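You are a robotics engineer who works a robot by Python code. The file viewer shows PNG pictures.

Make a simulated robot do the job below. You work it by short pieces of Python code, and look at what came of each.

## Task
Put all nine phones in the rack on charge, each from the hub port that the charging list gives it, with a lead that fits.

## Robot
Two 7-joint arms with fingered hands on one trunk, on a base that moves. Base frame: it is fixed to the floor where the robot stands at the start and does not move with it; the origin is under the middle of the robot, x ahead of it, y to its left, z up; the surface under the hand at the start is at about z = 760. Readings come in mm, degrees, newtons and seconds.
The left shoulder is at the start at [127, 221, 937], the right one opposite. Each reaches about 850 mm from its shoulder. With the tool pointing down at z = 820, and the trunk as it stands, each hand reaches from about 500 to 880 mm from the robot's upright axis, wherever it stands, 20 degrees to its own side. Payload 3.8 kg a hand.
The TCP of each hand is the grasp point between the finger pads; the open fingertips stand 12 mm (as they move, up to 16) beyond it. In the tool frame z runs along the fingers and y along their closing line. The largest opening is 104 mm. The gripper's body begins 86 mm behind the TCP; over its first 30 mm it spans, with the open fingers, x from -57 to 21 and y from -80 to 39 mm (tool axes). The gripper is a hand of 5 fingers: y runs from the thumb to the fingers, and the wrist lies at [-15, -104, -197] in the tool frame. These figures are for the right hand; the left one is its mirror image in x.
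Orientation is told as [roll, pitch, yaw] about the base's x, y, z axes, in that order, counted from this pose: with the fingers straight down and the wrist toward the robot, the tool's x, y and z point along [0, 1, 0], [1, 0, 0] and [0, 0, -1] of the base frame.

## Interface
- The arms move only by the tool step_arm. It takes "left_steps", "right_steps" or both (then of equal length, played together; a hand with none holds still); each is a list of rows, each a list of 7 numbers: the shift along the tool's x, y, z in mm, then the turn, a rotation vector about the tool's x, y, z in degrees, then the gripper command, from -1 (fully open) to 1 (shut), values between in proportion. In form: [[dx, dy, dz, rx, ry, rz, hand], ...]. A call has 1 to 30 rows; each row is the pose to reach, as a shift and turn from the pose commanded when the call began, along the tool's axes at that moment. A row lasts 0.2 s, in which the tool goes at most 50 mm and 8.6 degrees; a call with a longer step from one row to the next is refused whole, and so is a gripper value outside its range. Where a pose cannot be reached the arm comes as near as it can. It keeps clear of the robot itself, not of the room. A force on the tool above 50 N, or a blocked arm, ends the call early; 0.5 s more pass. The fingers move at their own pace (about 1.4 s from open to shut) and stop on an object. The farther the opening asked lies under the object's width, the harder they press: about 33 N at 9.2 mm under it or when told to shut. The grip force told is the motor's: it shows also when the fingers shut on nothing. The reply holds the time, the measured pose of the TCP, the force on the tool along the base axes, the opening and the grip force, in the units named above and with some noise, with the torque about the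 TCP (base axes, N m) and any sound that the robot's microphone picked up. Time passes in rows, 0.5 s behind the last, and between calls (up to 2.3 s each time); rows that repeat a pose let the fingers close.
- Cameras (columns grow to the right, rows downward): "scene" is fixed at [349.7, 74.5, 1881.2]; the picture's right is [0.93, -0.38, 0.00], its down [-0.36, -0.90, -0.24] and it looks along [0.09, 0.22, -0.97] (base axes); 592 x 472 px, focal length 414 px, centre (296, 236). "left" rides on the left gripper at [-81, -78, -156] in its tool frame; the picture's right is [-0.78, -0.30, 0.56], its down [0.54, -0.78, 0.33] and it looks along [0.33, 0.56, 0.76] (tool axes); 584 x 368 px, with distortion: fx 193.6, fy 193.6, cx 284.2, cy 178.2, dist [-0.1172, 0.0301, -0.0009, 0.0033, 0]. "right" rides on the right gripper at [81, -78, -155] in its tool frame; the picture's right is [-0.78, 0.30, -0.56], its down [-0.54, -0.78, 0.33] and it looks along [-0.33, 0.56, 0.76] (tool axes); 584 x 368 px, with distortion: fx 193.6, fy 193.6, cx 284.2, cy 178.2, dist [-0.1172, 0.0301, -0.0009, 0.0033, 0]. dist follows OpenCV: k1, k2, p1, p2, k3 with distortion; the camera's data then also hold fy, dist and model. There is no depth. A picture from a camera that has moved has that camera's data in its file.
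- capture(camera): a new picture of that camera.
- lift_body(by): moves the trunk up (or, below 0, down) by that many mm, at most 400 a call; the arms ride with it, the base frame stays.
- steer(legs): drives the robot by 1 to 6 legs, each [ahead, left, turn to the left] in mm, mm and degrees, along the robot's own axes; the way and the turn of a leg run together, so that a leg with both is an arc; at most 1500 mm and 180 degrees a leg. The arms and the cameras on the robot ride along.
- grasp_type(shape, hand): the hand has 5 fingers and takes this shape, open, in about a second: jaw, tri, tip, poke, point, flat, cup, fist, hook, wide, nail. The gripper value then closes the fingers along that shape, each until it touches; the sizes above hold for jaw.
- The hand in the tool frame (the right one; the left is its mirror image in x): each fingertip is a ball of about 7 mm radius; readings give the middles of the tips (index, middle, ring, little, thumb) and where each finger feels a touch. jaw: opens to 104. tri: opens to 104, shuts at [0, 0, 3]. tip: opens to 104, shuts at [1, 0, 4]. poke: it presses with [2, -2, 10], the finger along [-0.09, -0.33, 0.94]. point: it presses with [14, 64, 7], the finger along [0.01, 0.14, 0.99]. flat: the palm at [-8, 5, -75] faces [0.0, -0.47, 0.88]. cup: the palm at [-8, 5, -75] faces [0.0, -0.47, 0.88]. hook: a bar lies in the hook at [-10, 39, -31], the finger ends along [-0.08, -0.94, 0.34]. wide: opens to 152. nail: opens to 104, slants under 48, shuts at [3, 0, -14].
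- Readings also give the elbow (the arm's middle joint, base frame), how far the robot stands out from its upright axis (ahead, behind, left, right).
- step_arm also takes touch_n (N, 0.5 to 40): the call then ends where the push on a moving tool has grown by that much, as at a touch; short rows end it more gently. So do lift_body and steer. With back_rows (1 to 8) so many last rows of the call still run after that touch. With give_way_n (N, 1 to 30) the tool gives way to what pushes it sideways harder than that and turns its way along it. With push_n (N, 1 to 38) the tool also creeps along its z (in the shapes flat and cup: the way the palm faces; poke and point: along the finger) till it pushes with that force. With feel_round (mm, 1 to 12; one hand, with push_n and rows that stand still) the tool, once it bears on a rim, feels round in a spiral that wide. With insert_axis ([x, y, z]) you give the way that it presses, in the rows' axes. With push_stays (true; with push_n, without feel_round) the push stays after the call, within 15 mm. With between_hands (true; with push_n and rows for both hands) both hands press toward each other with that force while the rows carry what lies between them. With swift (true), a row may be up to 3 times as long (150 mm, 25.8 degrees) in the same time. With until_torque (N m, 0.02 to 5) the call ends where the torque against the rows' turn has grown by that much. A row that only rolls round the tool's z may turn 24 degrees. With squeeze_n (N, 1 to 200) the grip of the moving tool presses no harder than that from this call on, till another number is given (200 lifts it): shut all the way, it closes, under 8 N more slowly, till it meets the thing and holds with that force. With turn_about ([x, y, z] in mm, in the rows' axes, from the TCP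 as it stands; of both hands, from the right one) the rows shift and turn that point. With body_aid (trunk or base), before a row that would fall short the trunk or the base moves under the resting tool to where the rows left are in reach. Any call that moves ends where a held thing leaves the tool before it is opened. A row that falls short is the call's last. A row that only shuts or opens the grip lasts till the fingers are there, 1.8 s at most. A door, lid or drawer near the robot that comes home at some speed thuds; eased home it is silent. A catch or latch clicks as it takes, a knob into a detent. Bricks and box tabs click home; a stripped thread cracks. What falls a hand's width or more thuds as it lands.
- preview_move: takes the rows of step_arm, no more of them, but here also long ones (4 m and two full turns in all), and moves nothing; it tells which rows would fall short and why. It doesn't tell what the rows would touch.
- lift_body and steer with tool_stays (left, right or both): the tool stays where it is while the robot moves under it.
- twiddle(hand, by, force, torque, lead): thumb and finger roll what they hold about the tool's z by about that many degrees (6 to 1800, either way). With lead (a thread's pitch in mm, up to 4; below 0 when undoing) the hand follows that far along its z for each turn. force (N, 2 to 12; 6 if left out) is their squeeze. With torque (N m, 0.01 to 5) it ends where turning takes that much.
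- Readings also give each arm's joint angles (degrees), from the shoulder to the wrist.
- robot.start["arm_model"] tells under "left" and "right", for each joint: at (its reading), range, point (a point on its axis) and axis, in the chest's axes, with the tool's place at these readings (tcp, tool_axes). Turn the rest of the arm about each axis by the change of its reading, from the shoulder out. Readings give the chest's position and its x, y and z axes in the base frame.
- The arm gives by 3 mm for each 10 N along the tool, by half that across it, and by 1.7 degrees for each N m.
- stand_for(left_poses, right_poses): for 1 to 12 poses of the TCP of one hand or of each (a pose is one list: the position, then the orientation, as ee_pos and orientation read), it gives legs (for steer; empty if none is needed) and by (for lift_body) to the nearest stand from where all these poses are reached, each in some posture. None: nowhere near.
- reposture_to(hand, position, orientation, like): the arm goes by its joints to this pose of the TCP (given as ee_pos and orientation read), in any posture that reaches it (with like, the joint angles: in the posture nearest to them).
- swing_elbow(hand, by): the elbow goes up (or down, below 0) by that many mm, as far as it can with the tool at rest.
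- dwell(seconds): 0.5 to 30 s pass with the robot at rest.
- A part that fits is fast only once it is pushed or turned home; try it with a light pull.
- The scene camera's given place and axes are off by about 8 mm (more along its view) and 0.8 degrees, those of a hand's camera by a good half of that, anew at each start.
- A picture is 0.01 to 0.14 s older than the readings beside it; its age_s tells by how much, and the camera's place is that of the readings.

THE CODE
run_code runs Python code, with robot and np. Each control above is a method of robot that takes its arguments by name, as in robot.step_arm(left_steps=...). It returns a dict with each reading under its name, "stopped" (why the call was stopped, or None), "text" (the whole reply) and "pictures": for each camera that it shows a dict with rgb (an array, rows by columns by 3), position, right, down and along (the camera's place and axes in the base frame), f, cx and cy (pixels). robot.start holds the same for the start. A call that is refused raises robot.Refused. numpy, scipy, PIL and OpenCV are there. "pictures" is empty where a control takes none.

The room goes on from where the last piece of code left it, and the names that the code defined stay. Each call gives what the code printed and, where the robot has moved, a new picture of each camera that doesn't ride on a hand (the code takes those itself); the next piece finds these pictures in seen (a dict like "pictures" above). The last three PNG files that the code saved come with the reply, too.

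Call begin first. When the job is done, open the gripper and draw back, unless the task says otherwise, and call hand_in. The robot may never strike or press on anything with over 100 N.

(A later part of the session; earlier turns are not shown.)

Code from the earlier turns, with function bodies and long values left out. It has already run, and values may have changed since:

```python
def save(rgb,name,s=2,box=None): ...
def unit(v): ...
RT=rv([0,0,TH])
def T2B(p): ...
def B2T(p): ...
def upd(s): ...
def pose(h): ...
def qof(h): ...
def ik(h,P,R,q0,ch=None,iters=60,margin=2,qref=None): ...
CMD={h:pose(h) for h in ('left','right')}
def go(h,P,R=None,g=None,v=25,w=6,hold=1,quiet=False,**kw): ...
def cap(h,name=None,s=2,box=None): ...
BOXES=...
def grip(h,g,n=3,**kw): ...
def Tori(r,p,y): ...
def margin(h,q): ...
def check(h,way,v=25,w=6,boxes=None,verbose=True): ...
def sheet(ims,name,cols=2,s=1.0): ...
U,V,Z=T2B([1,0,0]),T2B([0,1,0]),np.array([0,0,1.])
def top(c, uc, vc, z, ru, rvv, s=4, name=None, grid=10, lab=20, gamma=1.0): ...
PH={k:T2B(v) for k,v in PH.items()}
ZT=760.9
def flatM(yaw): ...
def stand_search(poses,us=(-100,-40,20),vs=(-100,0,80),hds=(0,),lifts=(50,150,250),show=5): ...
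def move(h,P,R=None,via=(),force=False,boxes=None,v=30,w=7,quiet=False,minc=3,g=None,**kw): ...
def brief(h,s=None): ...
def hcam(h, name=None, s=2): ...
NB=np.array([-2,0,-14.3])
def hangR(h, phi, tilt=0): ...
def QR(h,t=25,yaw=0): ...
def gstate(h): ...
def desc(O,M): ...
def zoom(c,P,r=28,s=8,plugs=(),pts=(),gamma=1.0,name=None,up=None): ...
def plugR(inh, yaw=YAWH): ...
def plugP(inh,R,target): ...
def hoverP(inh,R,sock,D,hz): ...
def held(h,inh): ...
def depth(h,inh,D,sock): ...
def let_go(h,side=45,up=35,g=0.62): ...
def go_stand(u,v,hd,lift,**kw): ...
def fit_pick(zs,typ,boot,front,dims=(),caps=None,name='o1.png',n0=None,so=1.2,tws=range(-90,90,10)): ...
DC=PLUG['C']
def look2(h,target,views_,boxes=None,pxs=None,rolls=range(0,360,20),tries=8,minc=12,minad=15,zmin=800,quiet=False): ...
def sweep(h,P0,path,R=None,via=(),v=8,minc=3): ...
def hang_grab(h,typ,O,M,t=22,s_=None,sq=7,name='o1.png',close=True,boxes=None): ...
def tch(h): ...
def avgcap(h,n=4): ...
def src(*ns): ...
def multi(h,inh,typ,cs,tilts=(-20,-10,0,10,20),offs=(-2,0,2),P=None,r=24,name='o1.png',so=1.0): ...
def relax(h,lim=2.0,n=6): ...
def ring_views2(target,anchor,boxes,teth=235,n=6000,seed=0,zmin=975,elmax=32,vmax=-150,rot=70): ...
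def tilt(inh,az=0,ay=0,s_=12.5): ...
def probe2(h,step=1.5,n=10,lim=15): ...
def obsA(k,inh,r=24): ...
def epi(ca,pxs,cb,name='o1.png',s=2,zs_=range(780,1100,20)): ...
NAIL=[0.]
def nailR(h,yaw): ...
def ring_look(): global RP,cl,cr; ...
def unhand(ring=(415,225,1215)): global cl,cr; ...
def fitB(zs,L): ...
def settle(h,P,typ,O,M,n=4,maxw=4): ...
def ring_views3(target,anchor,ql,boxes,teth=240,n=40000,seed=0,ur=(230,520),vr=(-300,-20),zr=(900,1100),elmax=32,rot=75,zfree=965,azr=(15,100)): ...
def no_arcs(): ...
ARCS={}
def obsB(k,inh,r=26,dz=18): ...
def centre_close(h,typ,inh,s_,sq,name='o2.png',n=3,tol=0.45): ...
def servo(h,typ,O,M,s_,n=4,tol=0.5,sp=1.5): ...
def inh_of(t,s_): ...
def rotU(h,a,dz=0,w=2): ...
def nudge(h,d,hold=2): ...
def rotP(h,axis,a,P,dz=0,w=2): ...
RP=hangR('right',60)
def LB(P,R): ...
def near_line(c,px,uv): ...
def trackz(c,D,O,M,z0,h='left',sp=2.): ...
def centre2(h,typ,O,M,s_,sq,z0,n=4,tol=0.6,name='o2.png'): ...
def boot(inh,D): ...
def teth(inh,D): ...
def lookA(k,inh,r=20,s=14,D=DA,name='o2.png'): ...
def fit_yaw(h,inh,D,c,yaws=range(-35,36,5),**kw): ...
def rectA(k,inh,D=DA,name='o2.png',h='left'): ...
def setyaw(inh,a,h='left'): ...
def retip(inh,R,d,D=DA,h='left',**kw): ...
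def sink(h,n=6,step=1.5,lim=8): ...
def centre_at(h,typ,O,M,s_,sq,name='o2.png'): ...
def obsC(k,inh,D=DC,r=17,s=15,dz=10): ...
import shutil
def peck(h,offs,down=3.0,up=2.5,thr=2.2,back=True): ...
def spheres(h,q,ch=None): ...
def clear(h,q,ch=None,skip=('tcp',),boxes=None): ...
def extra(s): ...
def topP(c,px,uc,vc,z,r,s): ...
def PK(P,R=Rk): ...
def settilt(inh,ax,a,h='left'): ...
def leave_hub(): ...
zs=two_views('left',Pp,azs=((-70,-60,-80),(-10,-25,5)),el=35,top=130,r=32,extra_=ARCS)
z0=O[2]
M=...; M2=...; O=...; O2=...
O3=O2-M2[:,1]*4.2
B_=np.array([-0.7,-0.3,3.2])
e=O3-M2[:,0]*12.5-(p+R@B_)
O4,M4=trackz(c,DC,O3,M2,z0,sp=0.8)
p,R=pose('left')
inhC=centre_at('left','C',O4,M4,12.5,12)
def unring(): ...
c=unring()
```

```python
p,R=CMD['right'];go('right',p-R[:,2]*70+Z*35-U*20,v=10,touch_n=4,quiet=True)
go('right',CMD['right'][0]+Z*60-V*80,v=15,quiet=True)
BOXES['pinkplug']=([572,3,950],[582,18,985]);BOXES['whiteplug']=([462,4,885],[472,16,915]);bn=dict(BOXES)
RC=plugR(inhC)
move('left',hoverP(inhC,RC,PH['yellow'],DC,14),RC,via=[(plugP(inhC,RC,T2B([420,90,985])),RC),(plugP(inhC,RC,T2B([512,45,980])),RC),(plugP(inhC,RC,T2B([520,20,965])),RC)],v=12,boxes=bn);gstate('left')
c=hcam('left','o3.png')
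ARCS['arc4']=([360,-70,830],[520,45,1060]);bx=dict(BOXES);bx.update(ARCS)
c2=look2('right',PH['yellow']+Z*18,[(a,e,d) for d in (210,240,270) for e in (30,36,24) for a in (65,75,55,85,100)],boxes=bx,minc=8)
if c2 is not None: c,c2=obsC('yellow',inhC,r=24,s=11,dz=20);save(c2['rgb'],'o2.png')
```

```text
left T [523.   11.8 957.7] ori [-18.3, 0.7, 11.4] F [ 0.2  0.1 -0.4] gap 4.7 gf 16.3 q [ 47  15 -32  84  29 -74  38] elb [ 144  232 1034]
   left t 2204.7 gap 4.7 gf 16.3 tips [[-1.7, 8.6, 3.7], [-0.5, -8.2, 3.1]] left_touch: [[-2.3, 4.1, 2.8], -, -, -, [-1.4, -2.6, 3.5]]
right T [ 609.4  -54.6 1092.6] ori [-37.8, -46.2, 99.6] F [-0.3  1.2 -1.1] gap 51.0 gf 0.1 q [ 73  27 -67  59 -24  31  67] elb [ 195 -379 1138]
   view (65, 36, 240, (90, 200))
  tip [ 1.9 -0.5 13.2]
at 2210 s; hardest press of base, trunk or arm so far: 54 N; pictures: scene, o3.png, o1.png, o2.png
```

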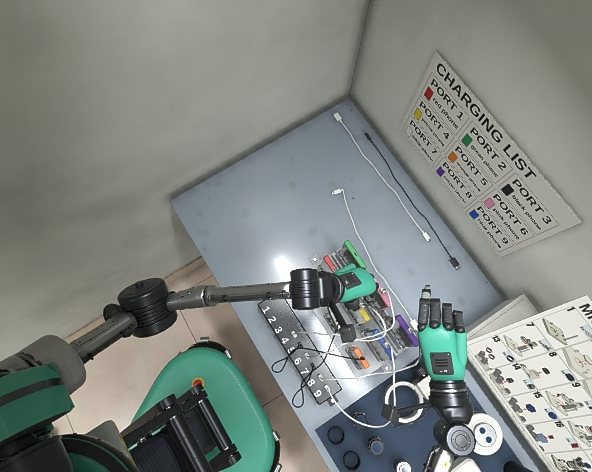

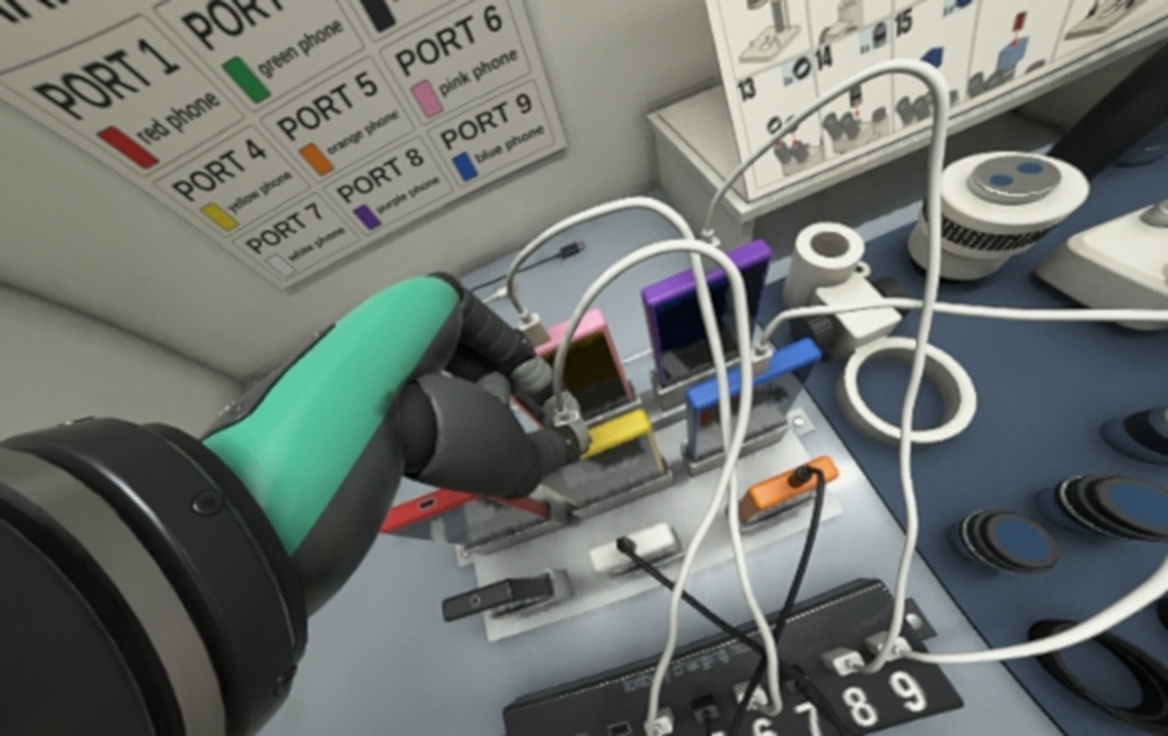

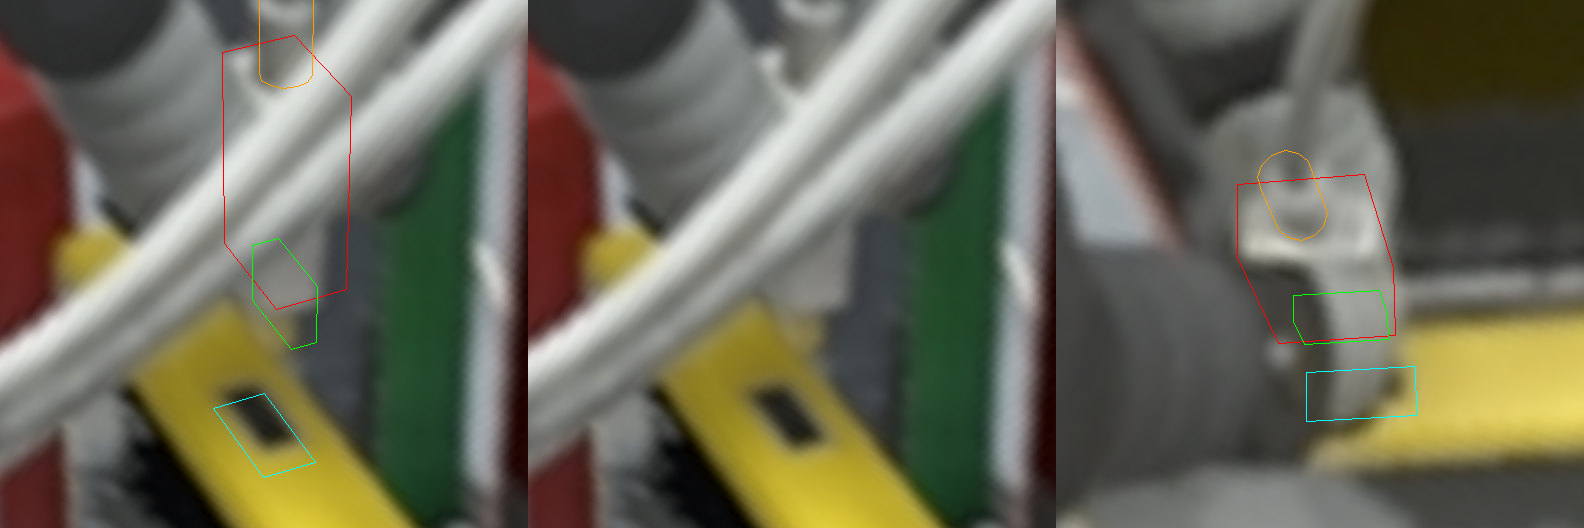

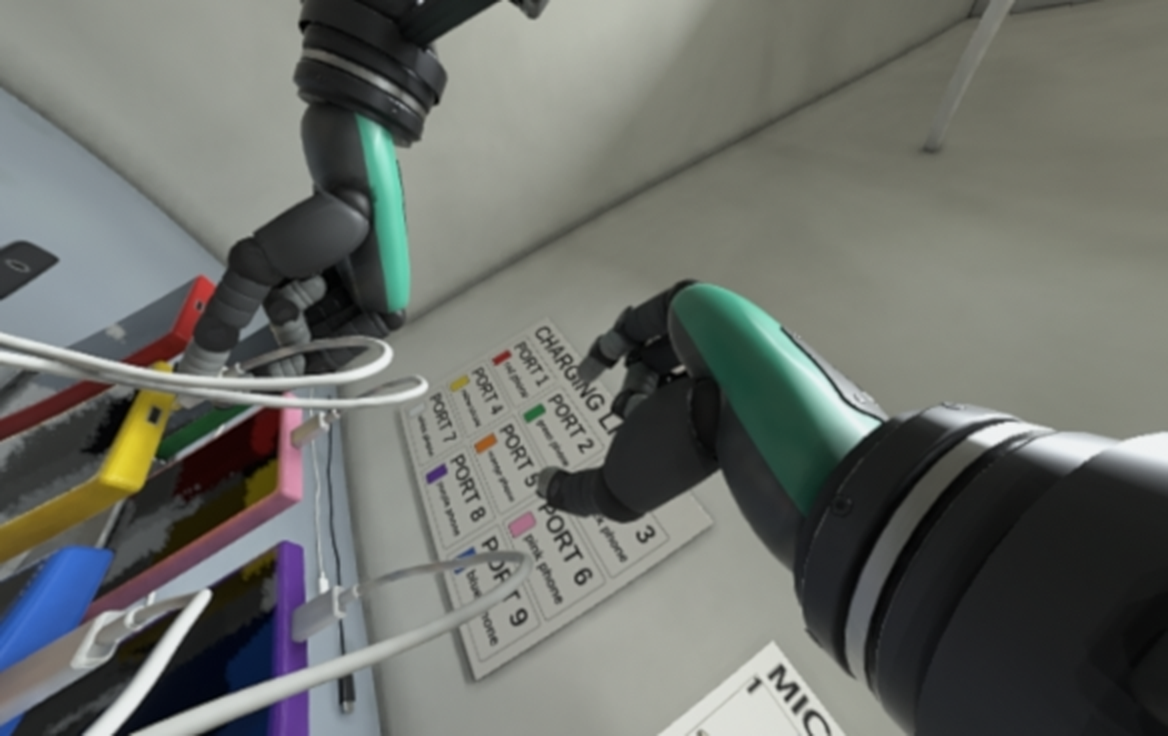

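```python
move('right',CMD['right'][0]+U*32-Z*3,boxes=bx,v=10)
go('left',CMD['left'][0]-Z*5,v=3,quiet=True)
c2=avgcap('right',4);c=avgcap('left',3)
inhC2=multi('left',inhC,'C',[c2,c],tilts=(0,5,10),offs=(-1,0,1),P=PH['yellow']+Z*18,r=24)
```

```text
right T [ 641.7  -56.3 1089. ] ori [-37.8, -46.1, 99.4] F [ 0.2  0.8 -0.3] gap 51.0 gf 0.0 q [ 76  18 -66  42 -24  39  63] elb [ 212 -335 1147]
  q 4.75 0 1 O [520.6   8.1 939.1] axis [-0.02  -0.041 -0.999] nyaw -1.4
  q 4.71 10 0 O [521.5   9.2 936.8] axis [-0.029  0.033 -0.999] nyaw -0.8
  q 4.68 0 0 O [521.7   9.  936.5] axis [-0.024  0.003 -1.   ] nyaw -0.2
  q 4.67 10 1 O [521.4   9.3 936.3] axis [-0.036  0.028 -0.999] nyaw -0.5
  q 4.67 5 1 O [521.6   9.  936.5] axis [-0.025  0.002 -1.   ] nyaw 0.1
at 2212 s; hardest press of base, trunk or arm so far: 54 N; pictures: scene, o1.png
```

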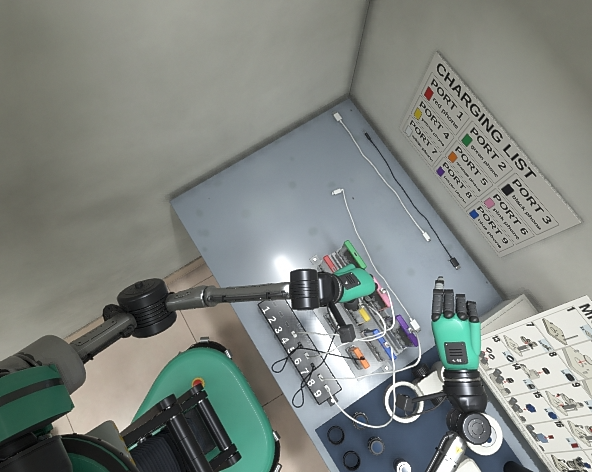

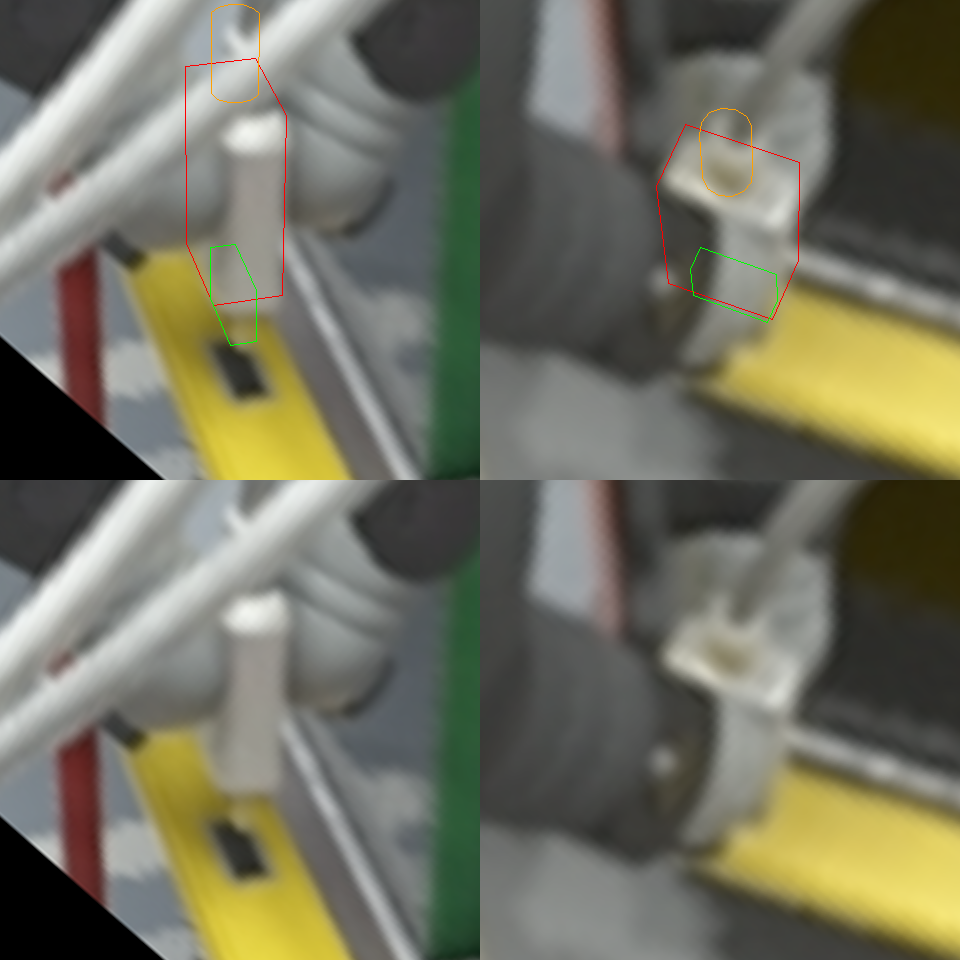

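```python
def inh_from(Ot,axis,nyaw,h='left'):
    p,R=pose(h);d=unit(RT@np.array(axis,float));n=flatM(nyaw)[:,0];n=unit(n-d*(n@d));M=np.array([d,np.cross(n,d),n]).T
    return (R.T@(T2B(Ot)-p),R.T@M)
inhC=inh_from([521.5,9.4,936.7],[-0.028,0.04,-1],0);RC=plugR(inhC);print(depth('left',inhC,DC,PH['yellow']),B2T(PH['yellow']))
move('left',hoverP(inhC,RC,PH['yellow']+V*0.8,DC,4.5),RC,w=2,v=2,boxes=bn,minc=0);upd(robot.dwell(seconds=.5))
c,c2=obsC('yellow',inhC)
```

```text
[-0.9 -0.6  7.3] [522.2   10.25 923.1 ]
left T [522.3  12.8 949.1] ori [-20.8, -0.6, 11.4] F [ 0.3 -0.3  0.3] gap 4.7 gf 16.1 q [ 44  16 -31  86  30 -71  38] elb [ 136  240 1026]
  tip [ 0.6 -0.2  3.8]
at 2213 s; hardest press of base, trunk or arm so far: 54 N; pictures: scene, o1.png
```

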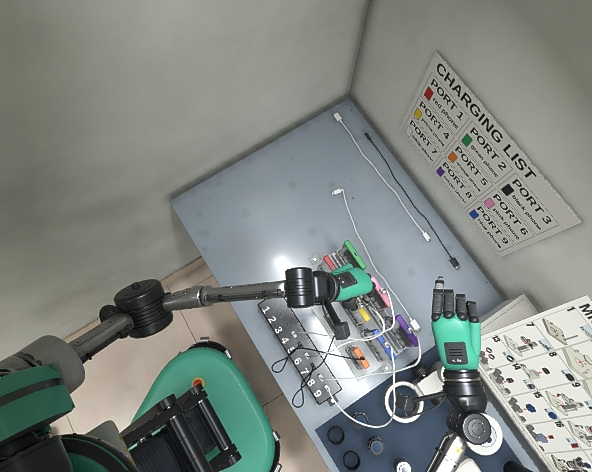

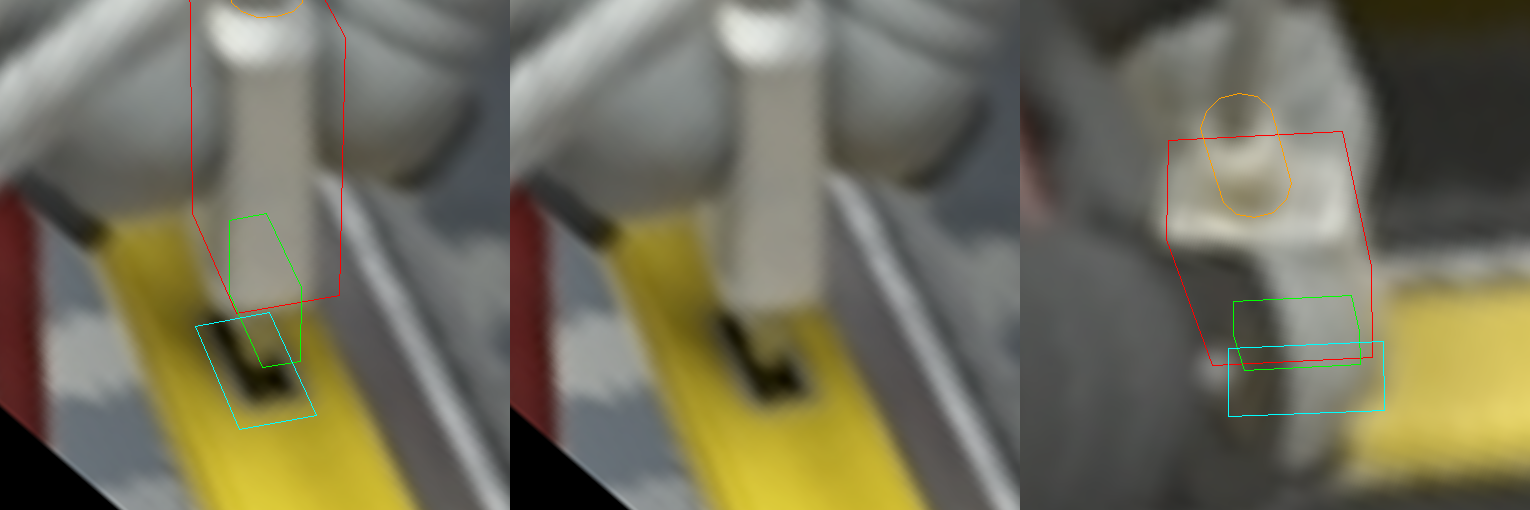

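```python
go('left',CMD['left'][0]-Z*9,v=0.8,touch_n=3);c,c2=obsC('yellow',inhC);shutil.copy('o1.png','o2.png')
sink('left',3,1.5,6.5);c,c2=obsC('yellow',inhC)
```

```text
>> stopped in row 8 (left hand): touch
left T [521.5  13.4 943.9] ori [-20.8, -0.6, 11.4] F [ 0.3 -1.1  1.8] gap 4.5 gf 16.1 q [ 44  16 -31  85  30 -70  38] elb [ 133  238 1022]
  tip [-0.1  0.3 -1.2]
  ball [520.9  11.5 941.8] F [-0.4  0.1  2.8] skew 0.9 gap 4.5
  ball [521.3  11.7 941.3] F [-0.2 -0.4  3.9] skew 0.9 gap 4.5
  ball [521.3  11.9 940.6] F [ 0.5 -0.2  5.7] skew 0.9 gap 4.7
  tip [-0.3 -0.1 -1.4]
at 2218 s; hardest press of base, trunk or arm so far: 54 N; pictures: scene, o2.png, o1.png
```

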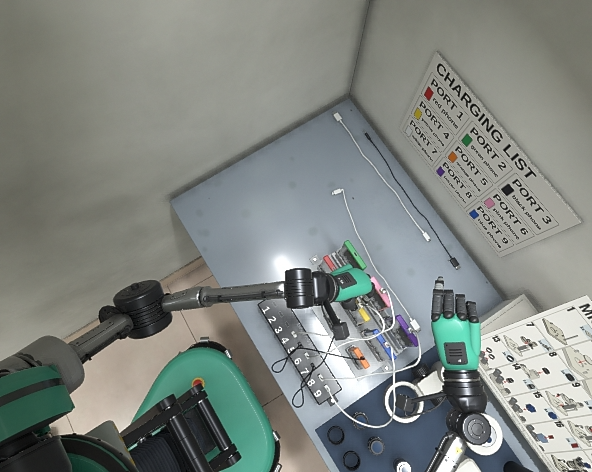

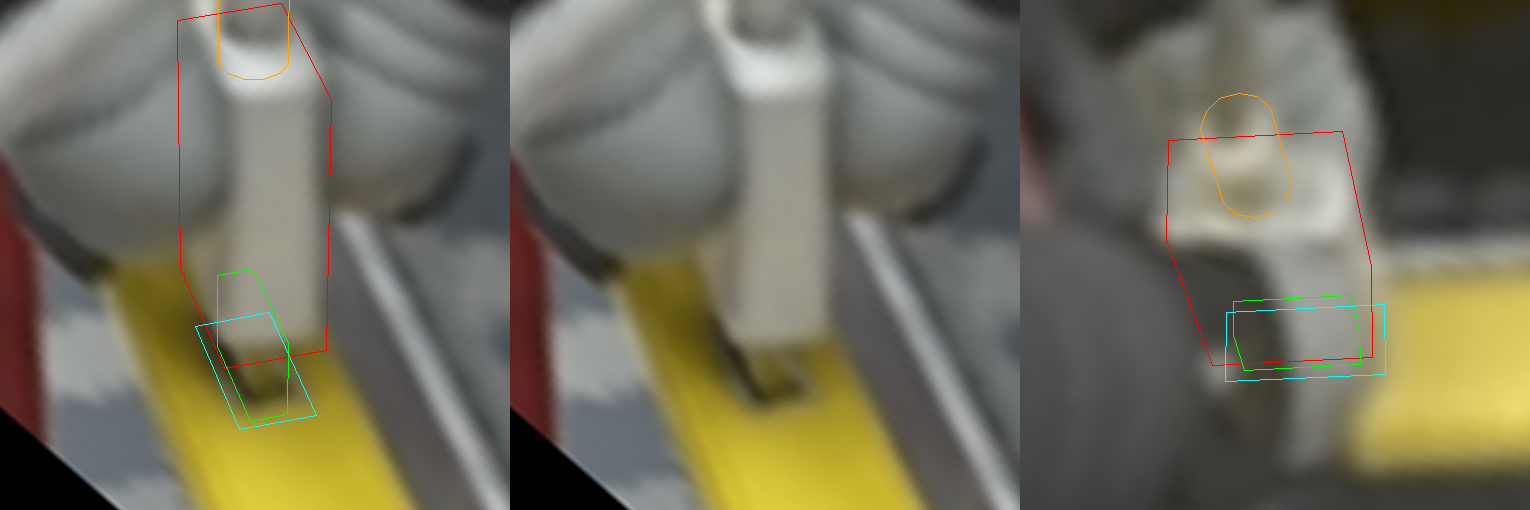

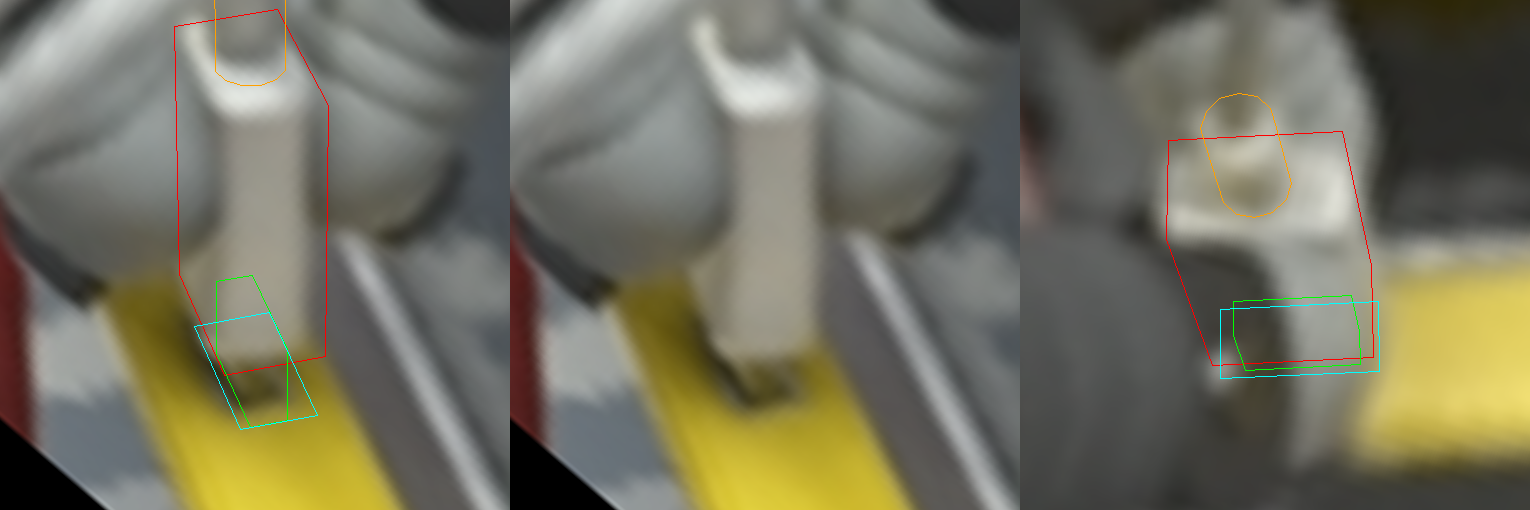

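```python
ok=sink('left',8,1.5,15);print(ok);c,c2=obsC('yellow',inhC);gstate('left')
```

```text
ball [521.4  11.7 941.5] F [0.6 0.1 5.7] skew 0.9 gap 4.7
  ball [521.9  11.9 941. ] F [0.7 0.4 7.6] skew 0.9 gap 4.7
  ball [522.1  10.7 940.8] F [0.3 1.2 9.5] skew 0.9 gap 4.8
  ball [522.2  10.8 938.7] F [-0.1  0.5 10.2] skew 0.9 gap 4.6
  >> heard: snap
  ball [522.1  10.3 936.4] F [0.1 0.3 9.3] skew 0.9 gap 4.6
True
  tip [ 0.6 -1.6 -5.6]
   left t 2221.1 gap 4.6 gf 16.0 tips [[-1.7, 8.6, 3.7], [-0.8, -7.2, 2.5]] left_touch: [[-1.4, 3.9, 3.0], -, -, -, [-0.8, -3.5, 3.5]]
at 2221 s; hardest press of base, trunk or arm so far: 54 N; pictures: scene, o1.png
```

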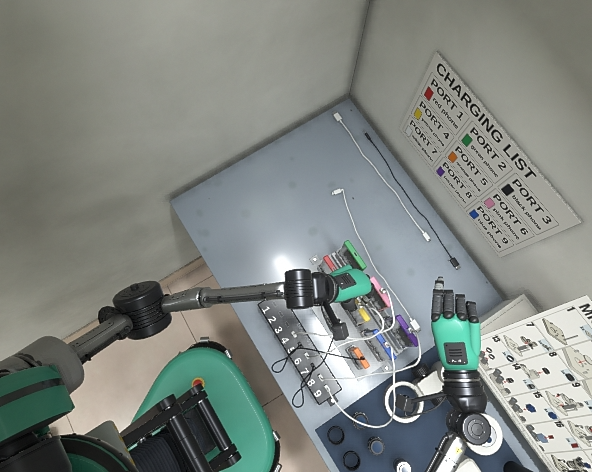

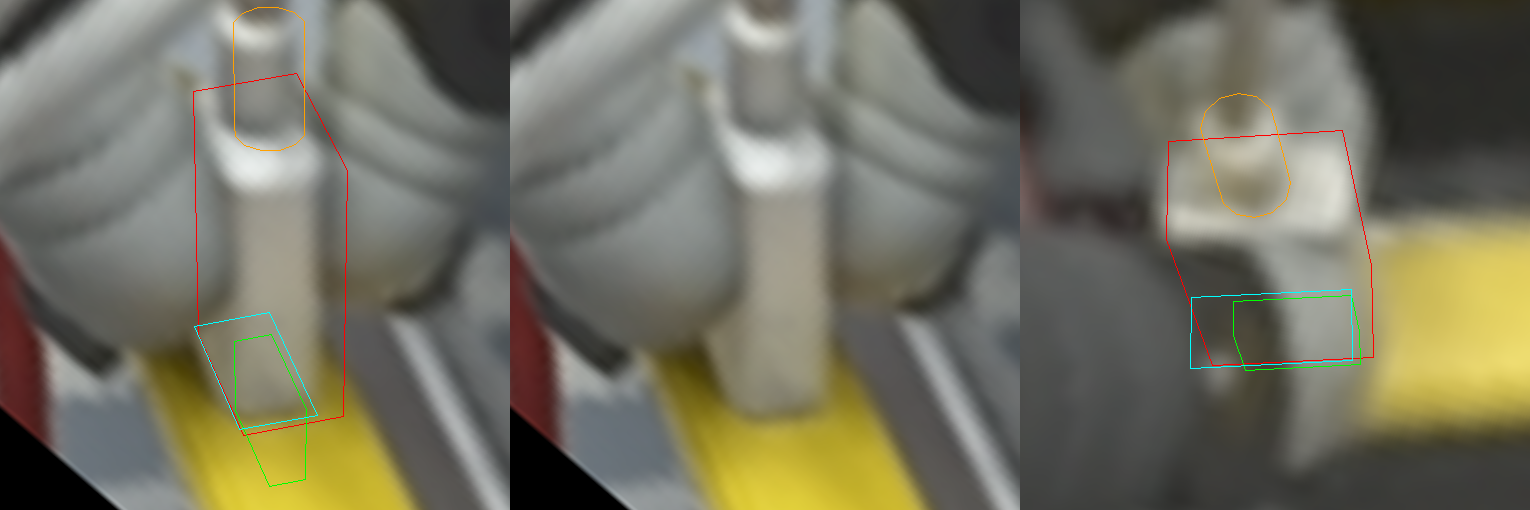

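```python
relax('left');let_go('left',side=45,up=50)
c2=hcam('right','o2.png')
move('left',T2B([480,260,1130]),QR('left',15,0),via=[(CMD['left'][0]+V*60+Z*45,CMD['left'][1])],boxes=bn)
move('right',T2B([480,-200,1270]),RP,via=[(CMD['right'][0]+Z*90-U*40-V*30,CMD['right'][1])],boxes=bx)
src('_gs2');cl=hcam('left','o1.png')
NAIL[0]=0
Rs=Tori(0,-25,0)
stand_search([('left',PK([872,370,ZT+7],Rs),Rs),('left',PK([780,370,ZT+7],Rs),Rs),('left',PK([830,455,ZT+7],Rs),Rs)],us=(0,20,40),vs=(-53,),lifts=(0,50,100),show=4)
R=nailR('left',270);stand_search([('left',T2B([785,400,ZT+8])-R@NB,R),('left',T2B([785,400,ZT+70])-R@NB,R)],us=(0,20,40),vs=(-53,),lifts=(0,50,100),show=4);
```

```text
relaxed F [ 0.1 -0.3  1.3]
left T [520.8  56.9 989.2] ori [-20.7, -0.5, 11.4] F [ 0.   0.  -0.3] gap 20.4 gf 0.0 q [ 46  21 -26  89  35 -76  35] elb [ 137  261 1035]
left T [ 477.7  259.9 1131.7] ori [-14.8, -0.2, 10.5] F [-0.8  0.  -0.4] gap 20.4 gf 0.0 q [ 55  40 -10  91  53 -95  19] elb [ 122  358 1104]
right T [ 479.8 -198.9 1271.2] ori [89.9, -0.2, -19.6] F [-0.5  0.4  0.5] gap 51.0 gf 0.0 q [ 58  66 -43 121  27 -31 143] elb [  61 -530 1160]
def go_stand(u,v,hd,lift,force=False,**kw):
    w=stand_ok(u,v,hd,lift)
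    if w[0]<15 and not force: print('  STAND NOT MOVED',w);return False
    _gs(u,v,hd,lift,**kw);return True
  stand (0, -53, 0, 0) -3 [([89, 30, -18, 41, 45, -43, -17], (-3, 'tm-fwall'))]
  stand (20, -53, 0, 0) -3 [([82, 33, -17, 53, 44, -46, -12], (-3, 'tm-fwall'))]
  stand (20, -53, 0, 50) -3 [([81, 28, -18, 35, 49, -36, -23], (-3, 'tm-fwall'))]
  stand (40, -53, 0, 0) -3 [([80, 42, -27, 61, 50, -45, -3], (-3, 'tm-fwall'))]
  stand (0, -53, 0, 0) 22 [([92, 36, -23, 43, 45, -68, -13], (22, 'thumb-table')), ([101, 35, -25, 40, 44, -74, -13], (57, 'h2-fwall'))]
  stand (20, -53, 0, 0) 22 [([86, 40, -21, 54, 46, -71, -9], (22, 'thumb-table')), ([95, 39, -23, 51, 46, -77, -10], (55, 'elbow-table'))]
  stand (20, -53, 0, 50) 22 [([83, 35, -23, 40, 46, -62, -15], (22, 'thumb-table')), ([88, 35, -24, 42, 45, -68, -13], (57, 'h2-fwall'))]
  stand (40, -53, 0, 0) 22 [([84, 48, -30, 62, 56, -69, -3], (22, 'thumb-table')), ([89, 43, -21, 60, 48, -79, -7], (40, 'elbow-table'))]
at 2236 s; hardest press of base, trunk or arm so far: 54 N; pictures: scene, o2.png, o1.png
```

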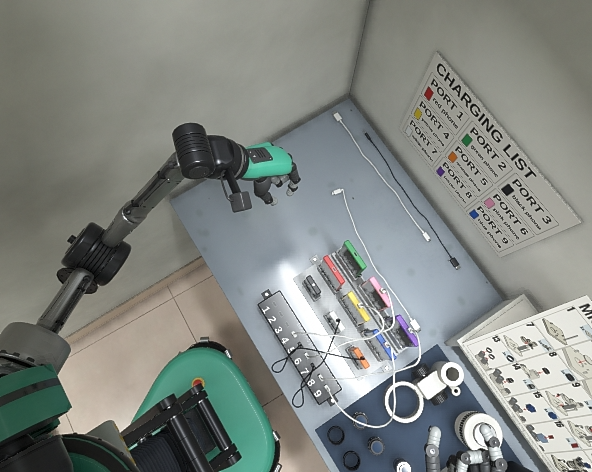

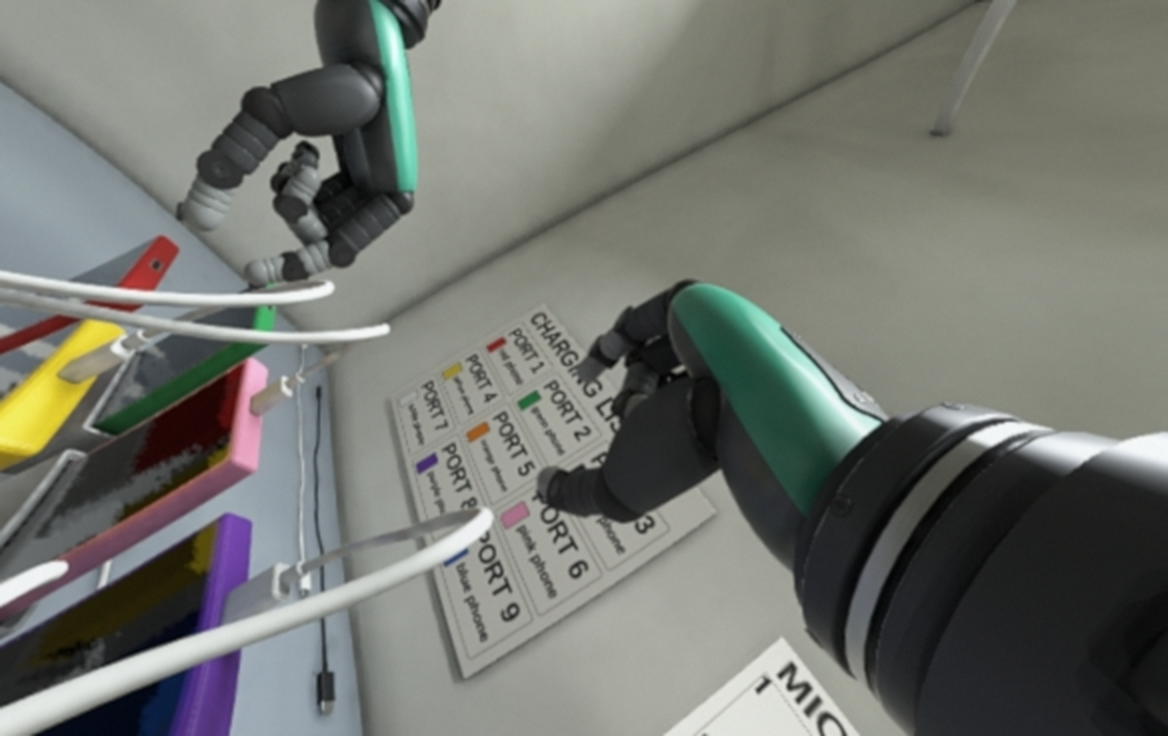

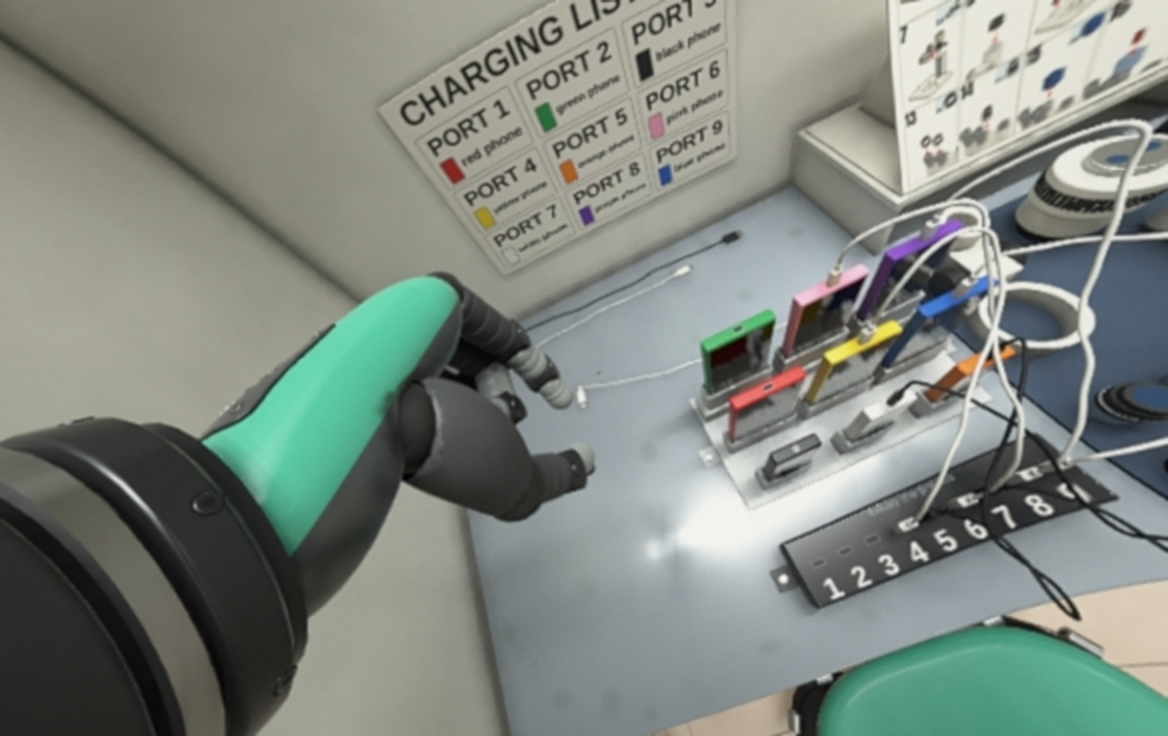

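```python
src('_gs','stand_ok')
BOXES['yellowplug']=([517,3,922],[527,18,955]);bn=dict(BOXES);bx=dict(BOXES);bx.update(ARCS)
move('right',T2B([430,-300,1420]),hangR('right',35),boxes=bx)
move('left',T2B([480,300,1200]),QR('left',5,0),boxes=bx)
```

```text
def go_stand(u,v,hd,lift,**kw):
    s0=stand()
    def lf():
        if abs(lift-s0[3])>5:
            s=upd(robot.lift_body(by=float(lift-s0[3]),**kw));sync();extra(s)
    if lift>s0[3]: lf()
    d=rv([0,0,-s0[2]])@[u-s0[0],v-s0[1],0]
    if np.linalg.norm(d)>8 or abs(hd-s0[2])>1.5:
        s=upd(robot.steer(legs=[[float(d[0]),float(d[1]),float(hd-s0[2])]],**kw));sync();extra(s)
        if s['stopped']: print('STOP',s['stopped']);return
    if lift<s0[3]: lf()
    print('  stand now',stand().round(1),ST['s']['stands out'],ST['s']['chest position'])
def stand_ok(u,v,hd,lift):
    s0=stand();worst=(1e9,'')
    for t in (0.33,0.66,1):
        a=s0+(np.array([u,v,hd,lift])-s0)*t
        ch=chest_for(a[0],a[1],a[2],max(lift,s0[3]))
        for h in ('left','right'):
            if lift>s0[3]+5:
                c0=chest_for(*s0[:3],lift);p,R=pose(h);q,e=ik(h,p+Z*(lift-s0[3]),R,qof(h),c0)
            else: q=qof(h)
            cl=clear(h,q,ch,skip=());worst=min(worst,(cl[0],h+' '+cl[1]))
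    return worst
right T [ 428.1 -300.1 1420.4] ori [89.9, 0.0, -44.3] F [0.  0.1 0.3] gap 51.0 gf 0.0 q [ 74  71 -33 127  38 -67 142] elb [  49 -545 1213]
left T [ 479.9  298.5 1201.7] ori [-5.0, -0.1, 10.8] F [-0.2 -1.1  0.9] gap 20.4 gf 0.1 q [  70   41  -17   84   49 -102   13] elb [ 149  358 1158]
at 2239 s; hardest press of base, trunk or arm so far: 54 N; pictures: scene
```

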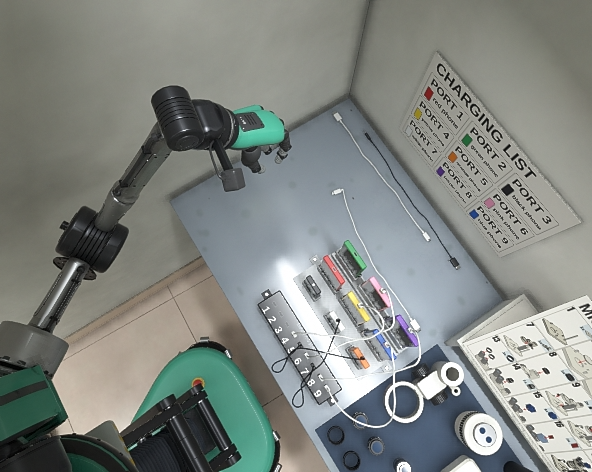

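```python
go_stand(22,-54,0,20);brief('left');brief('right')
c=look2('left',T2B([810,400,ZT]),[(a,e,d) for d in (280,320) for e in (55,45,62) for a in (35,50,20)],boxes=bx,minc=25)
if c is not None: top(c,780,380,ZT+3,120,170,s=3.5,name='o1.png');save(c['rgb'],'o2.png')
```

```text
stand now [ 23.6 -54.9  -0.1  21. ] [619.0, 357.0, 500.0, 517.0] [112.9, -35.0, 978.5]
left T [602.7 292.8 974.7] ori [-5.0, -0.2, 10.5] F [-0.4 -0.   0.9] gap 20.4 gf 0.0 q [  82   45   -6  101   54 -115   18] elb [339 374 887]
right T [ 547.1 -305.9 1193.8] ori [90.0, 0.0, -44.6] F [ 0.2 -0.2 -0.4] gap 51.0 gf 0.1 q [ 82  48   0 136  38 -95 122] elb [ 329 -491  890]
left T [755.8 454.5 899.4] ori [26.0, -6.4, 16.6] F [ 0.5 -0.1 -0.4] gap 20.4 gf 0.0 q [ 92  47 -32  68  28 -80  -2] elb [349 368 915]
   view (35, 55, 280, (390, 160))
at 2247 s; hardest press of base, trunk or arm so far: 54 N; pictures: scene, o1.png, o2.png
```

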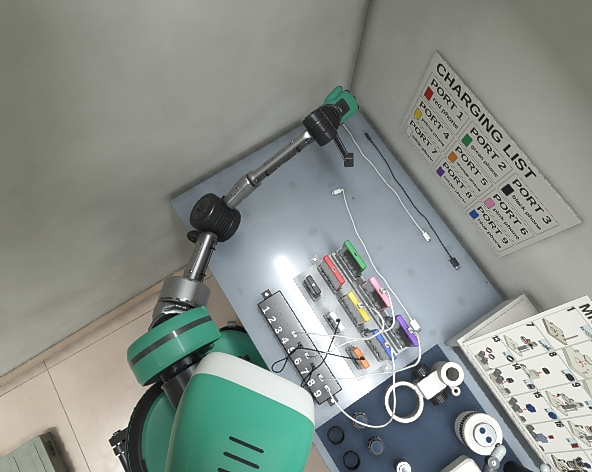

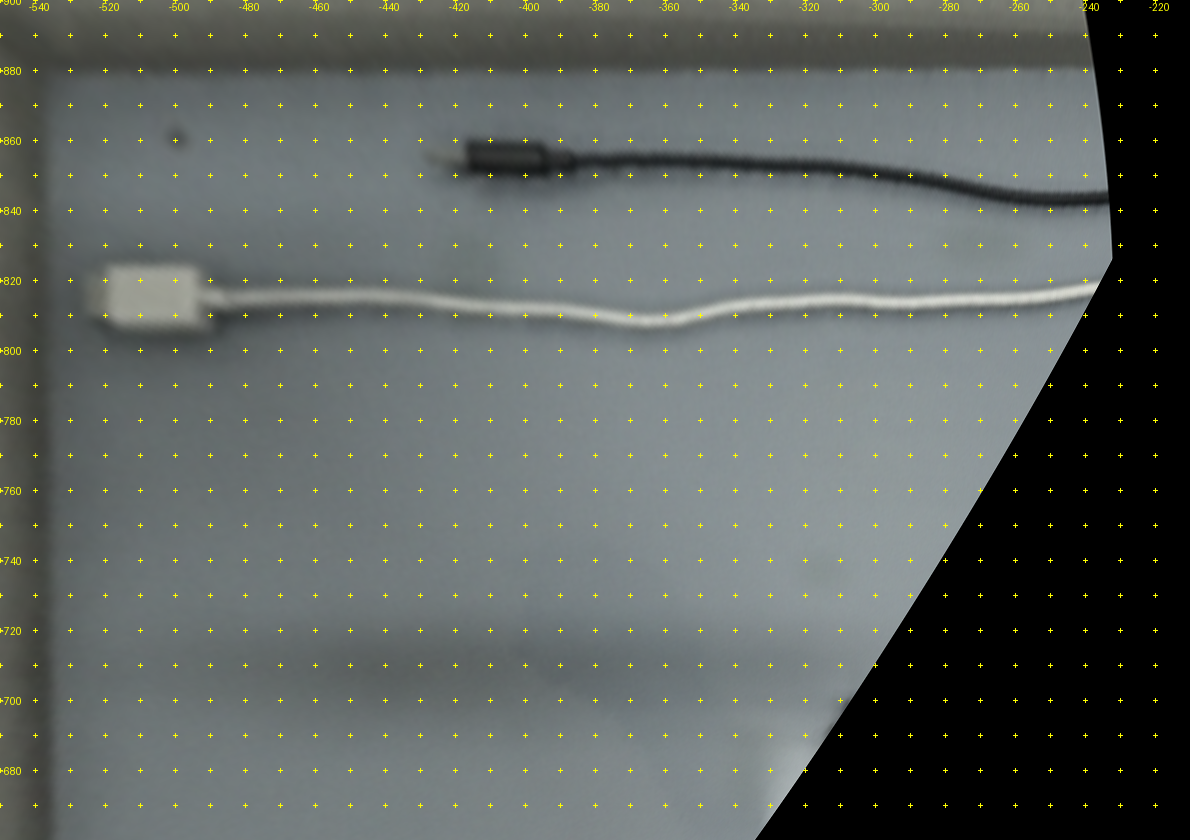

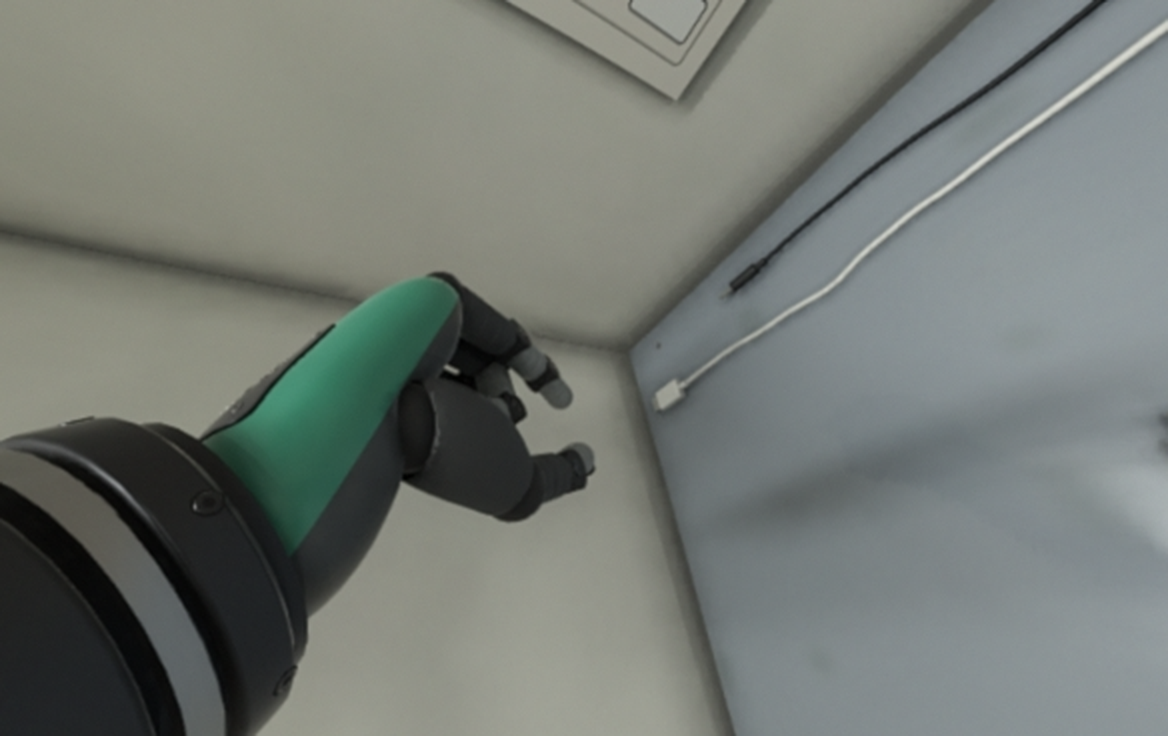

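```python
move('left',T2B([760,440,900]),Tori(8,-10,0),boxes=bx)
sweep('left',(833,481),[(760,472),(690,455)],R=Tori(8,-10,0))
go('left',CMD['left'][0]+Z*60,v=15,quiet=True)
c=hcam('left');cs=cap('scene');sheet([top(c,760,400,ZT+3,130,150,s=2.5),top(cs,760,400,ZT+3,130,150,s=2.5)],'o1.png')
```

```text
left T [758.4 439.6 899.9] ori [8.2, -10.1, 10.7] F [-0.1 -0.3 -0.1] gap 20.4 gf 0.1 q [ 89  48 -22  65  45 -77  -8] elb [342 374 906]
  >> stopped in row 9 (left hand): touch
  ball over table 5.9 left_touch: [[-4.9, 3.7, 10.6], -, -, -, -]
  ball over table 8.2 None
at 2263 s; hardest press of base, trunk or arm so far: 54 N; pictures: scene, o1.png
```

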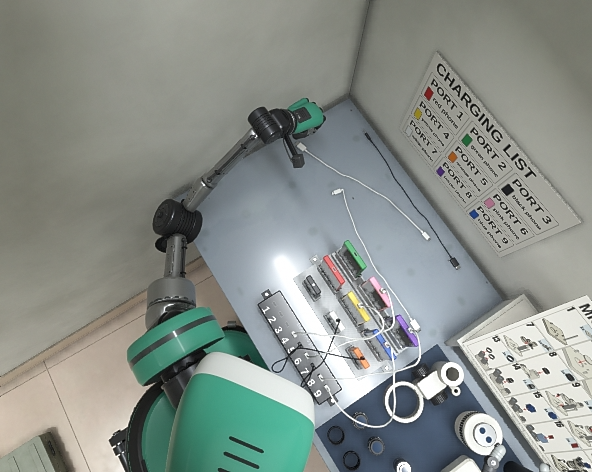

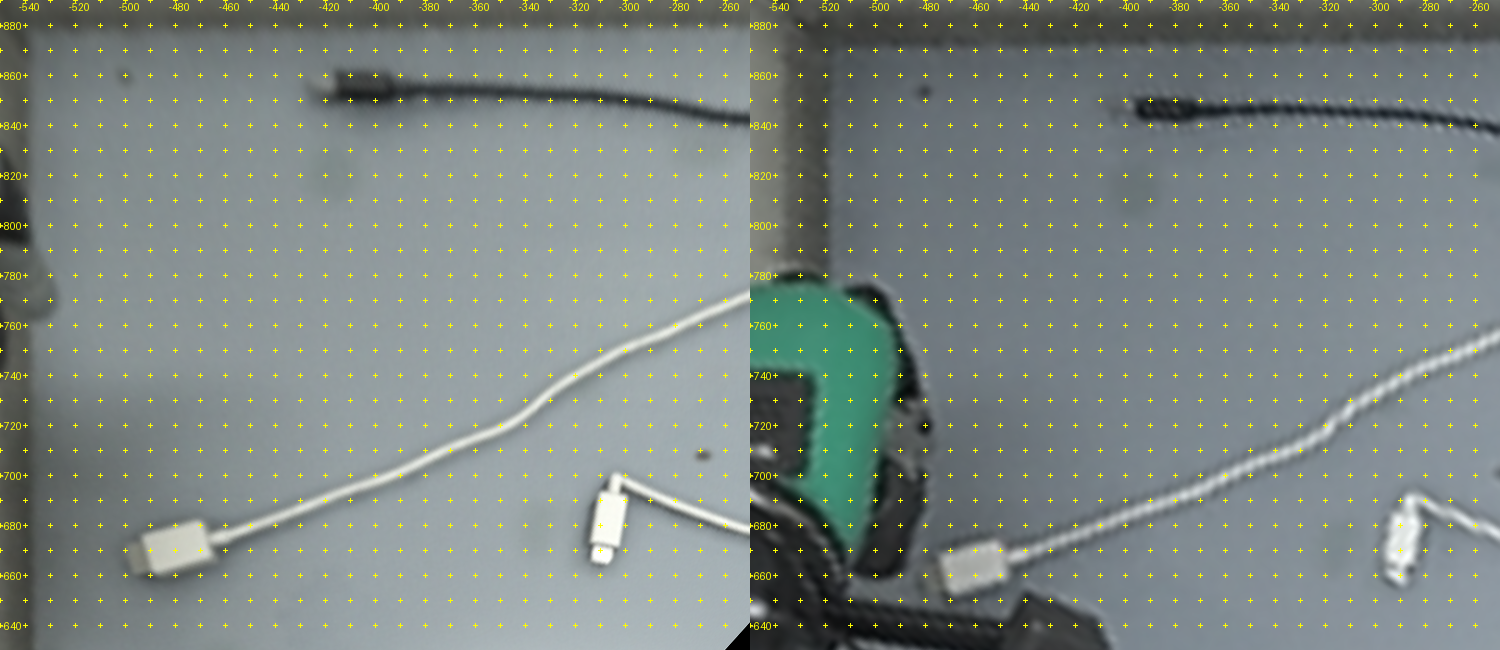

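```python
Rs=Tori(0,-28,0)
for P in ([869,382,ZT+7],[869,382,ZT+52]):
    q,e=ik('left',PK(P,Rs),Rs,qof('left'),iters=100);print(q.round(),round(e,1),clear('left',q),round(margin('left',q)))
print(check('left',[(PK([869,382,ZT+52],Rs),Rs),(PK([869,382,ZT+9],Rs),Rs)]))
```

```text
[ 77.  35. -18.  51.  50. -39. -15.] 0.0 (9, 'h2-fwall') 49
[ 80.  36. -18.  53.  48. -44. -13.] 0.0 (9, 'h2-fwall') 51
  check 11 rows ikerr 0.0 margin 41 (9, 'h2-fwall') arm 455 q [ 77.  35. -17.  51.  49. -39. -15.] | every row is in reach
(True, (9, 'h2-fwall'), 454.93940713094366)
at 2263 s; hardest press of base, trunk or arm so far: 54 N; pictures: scene
```

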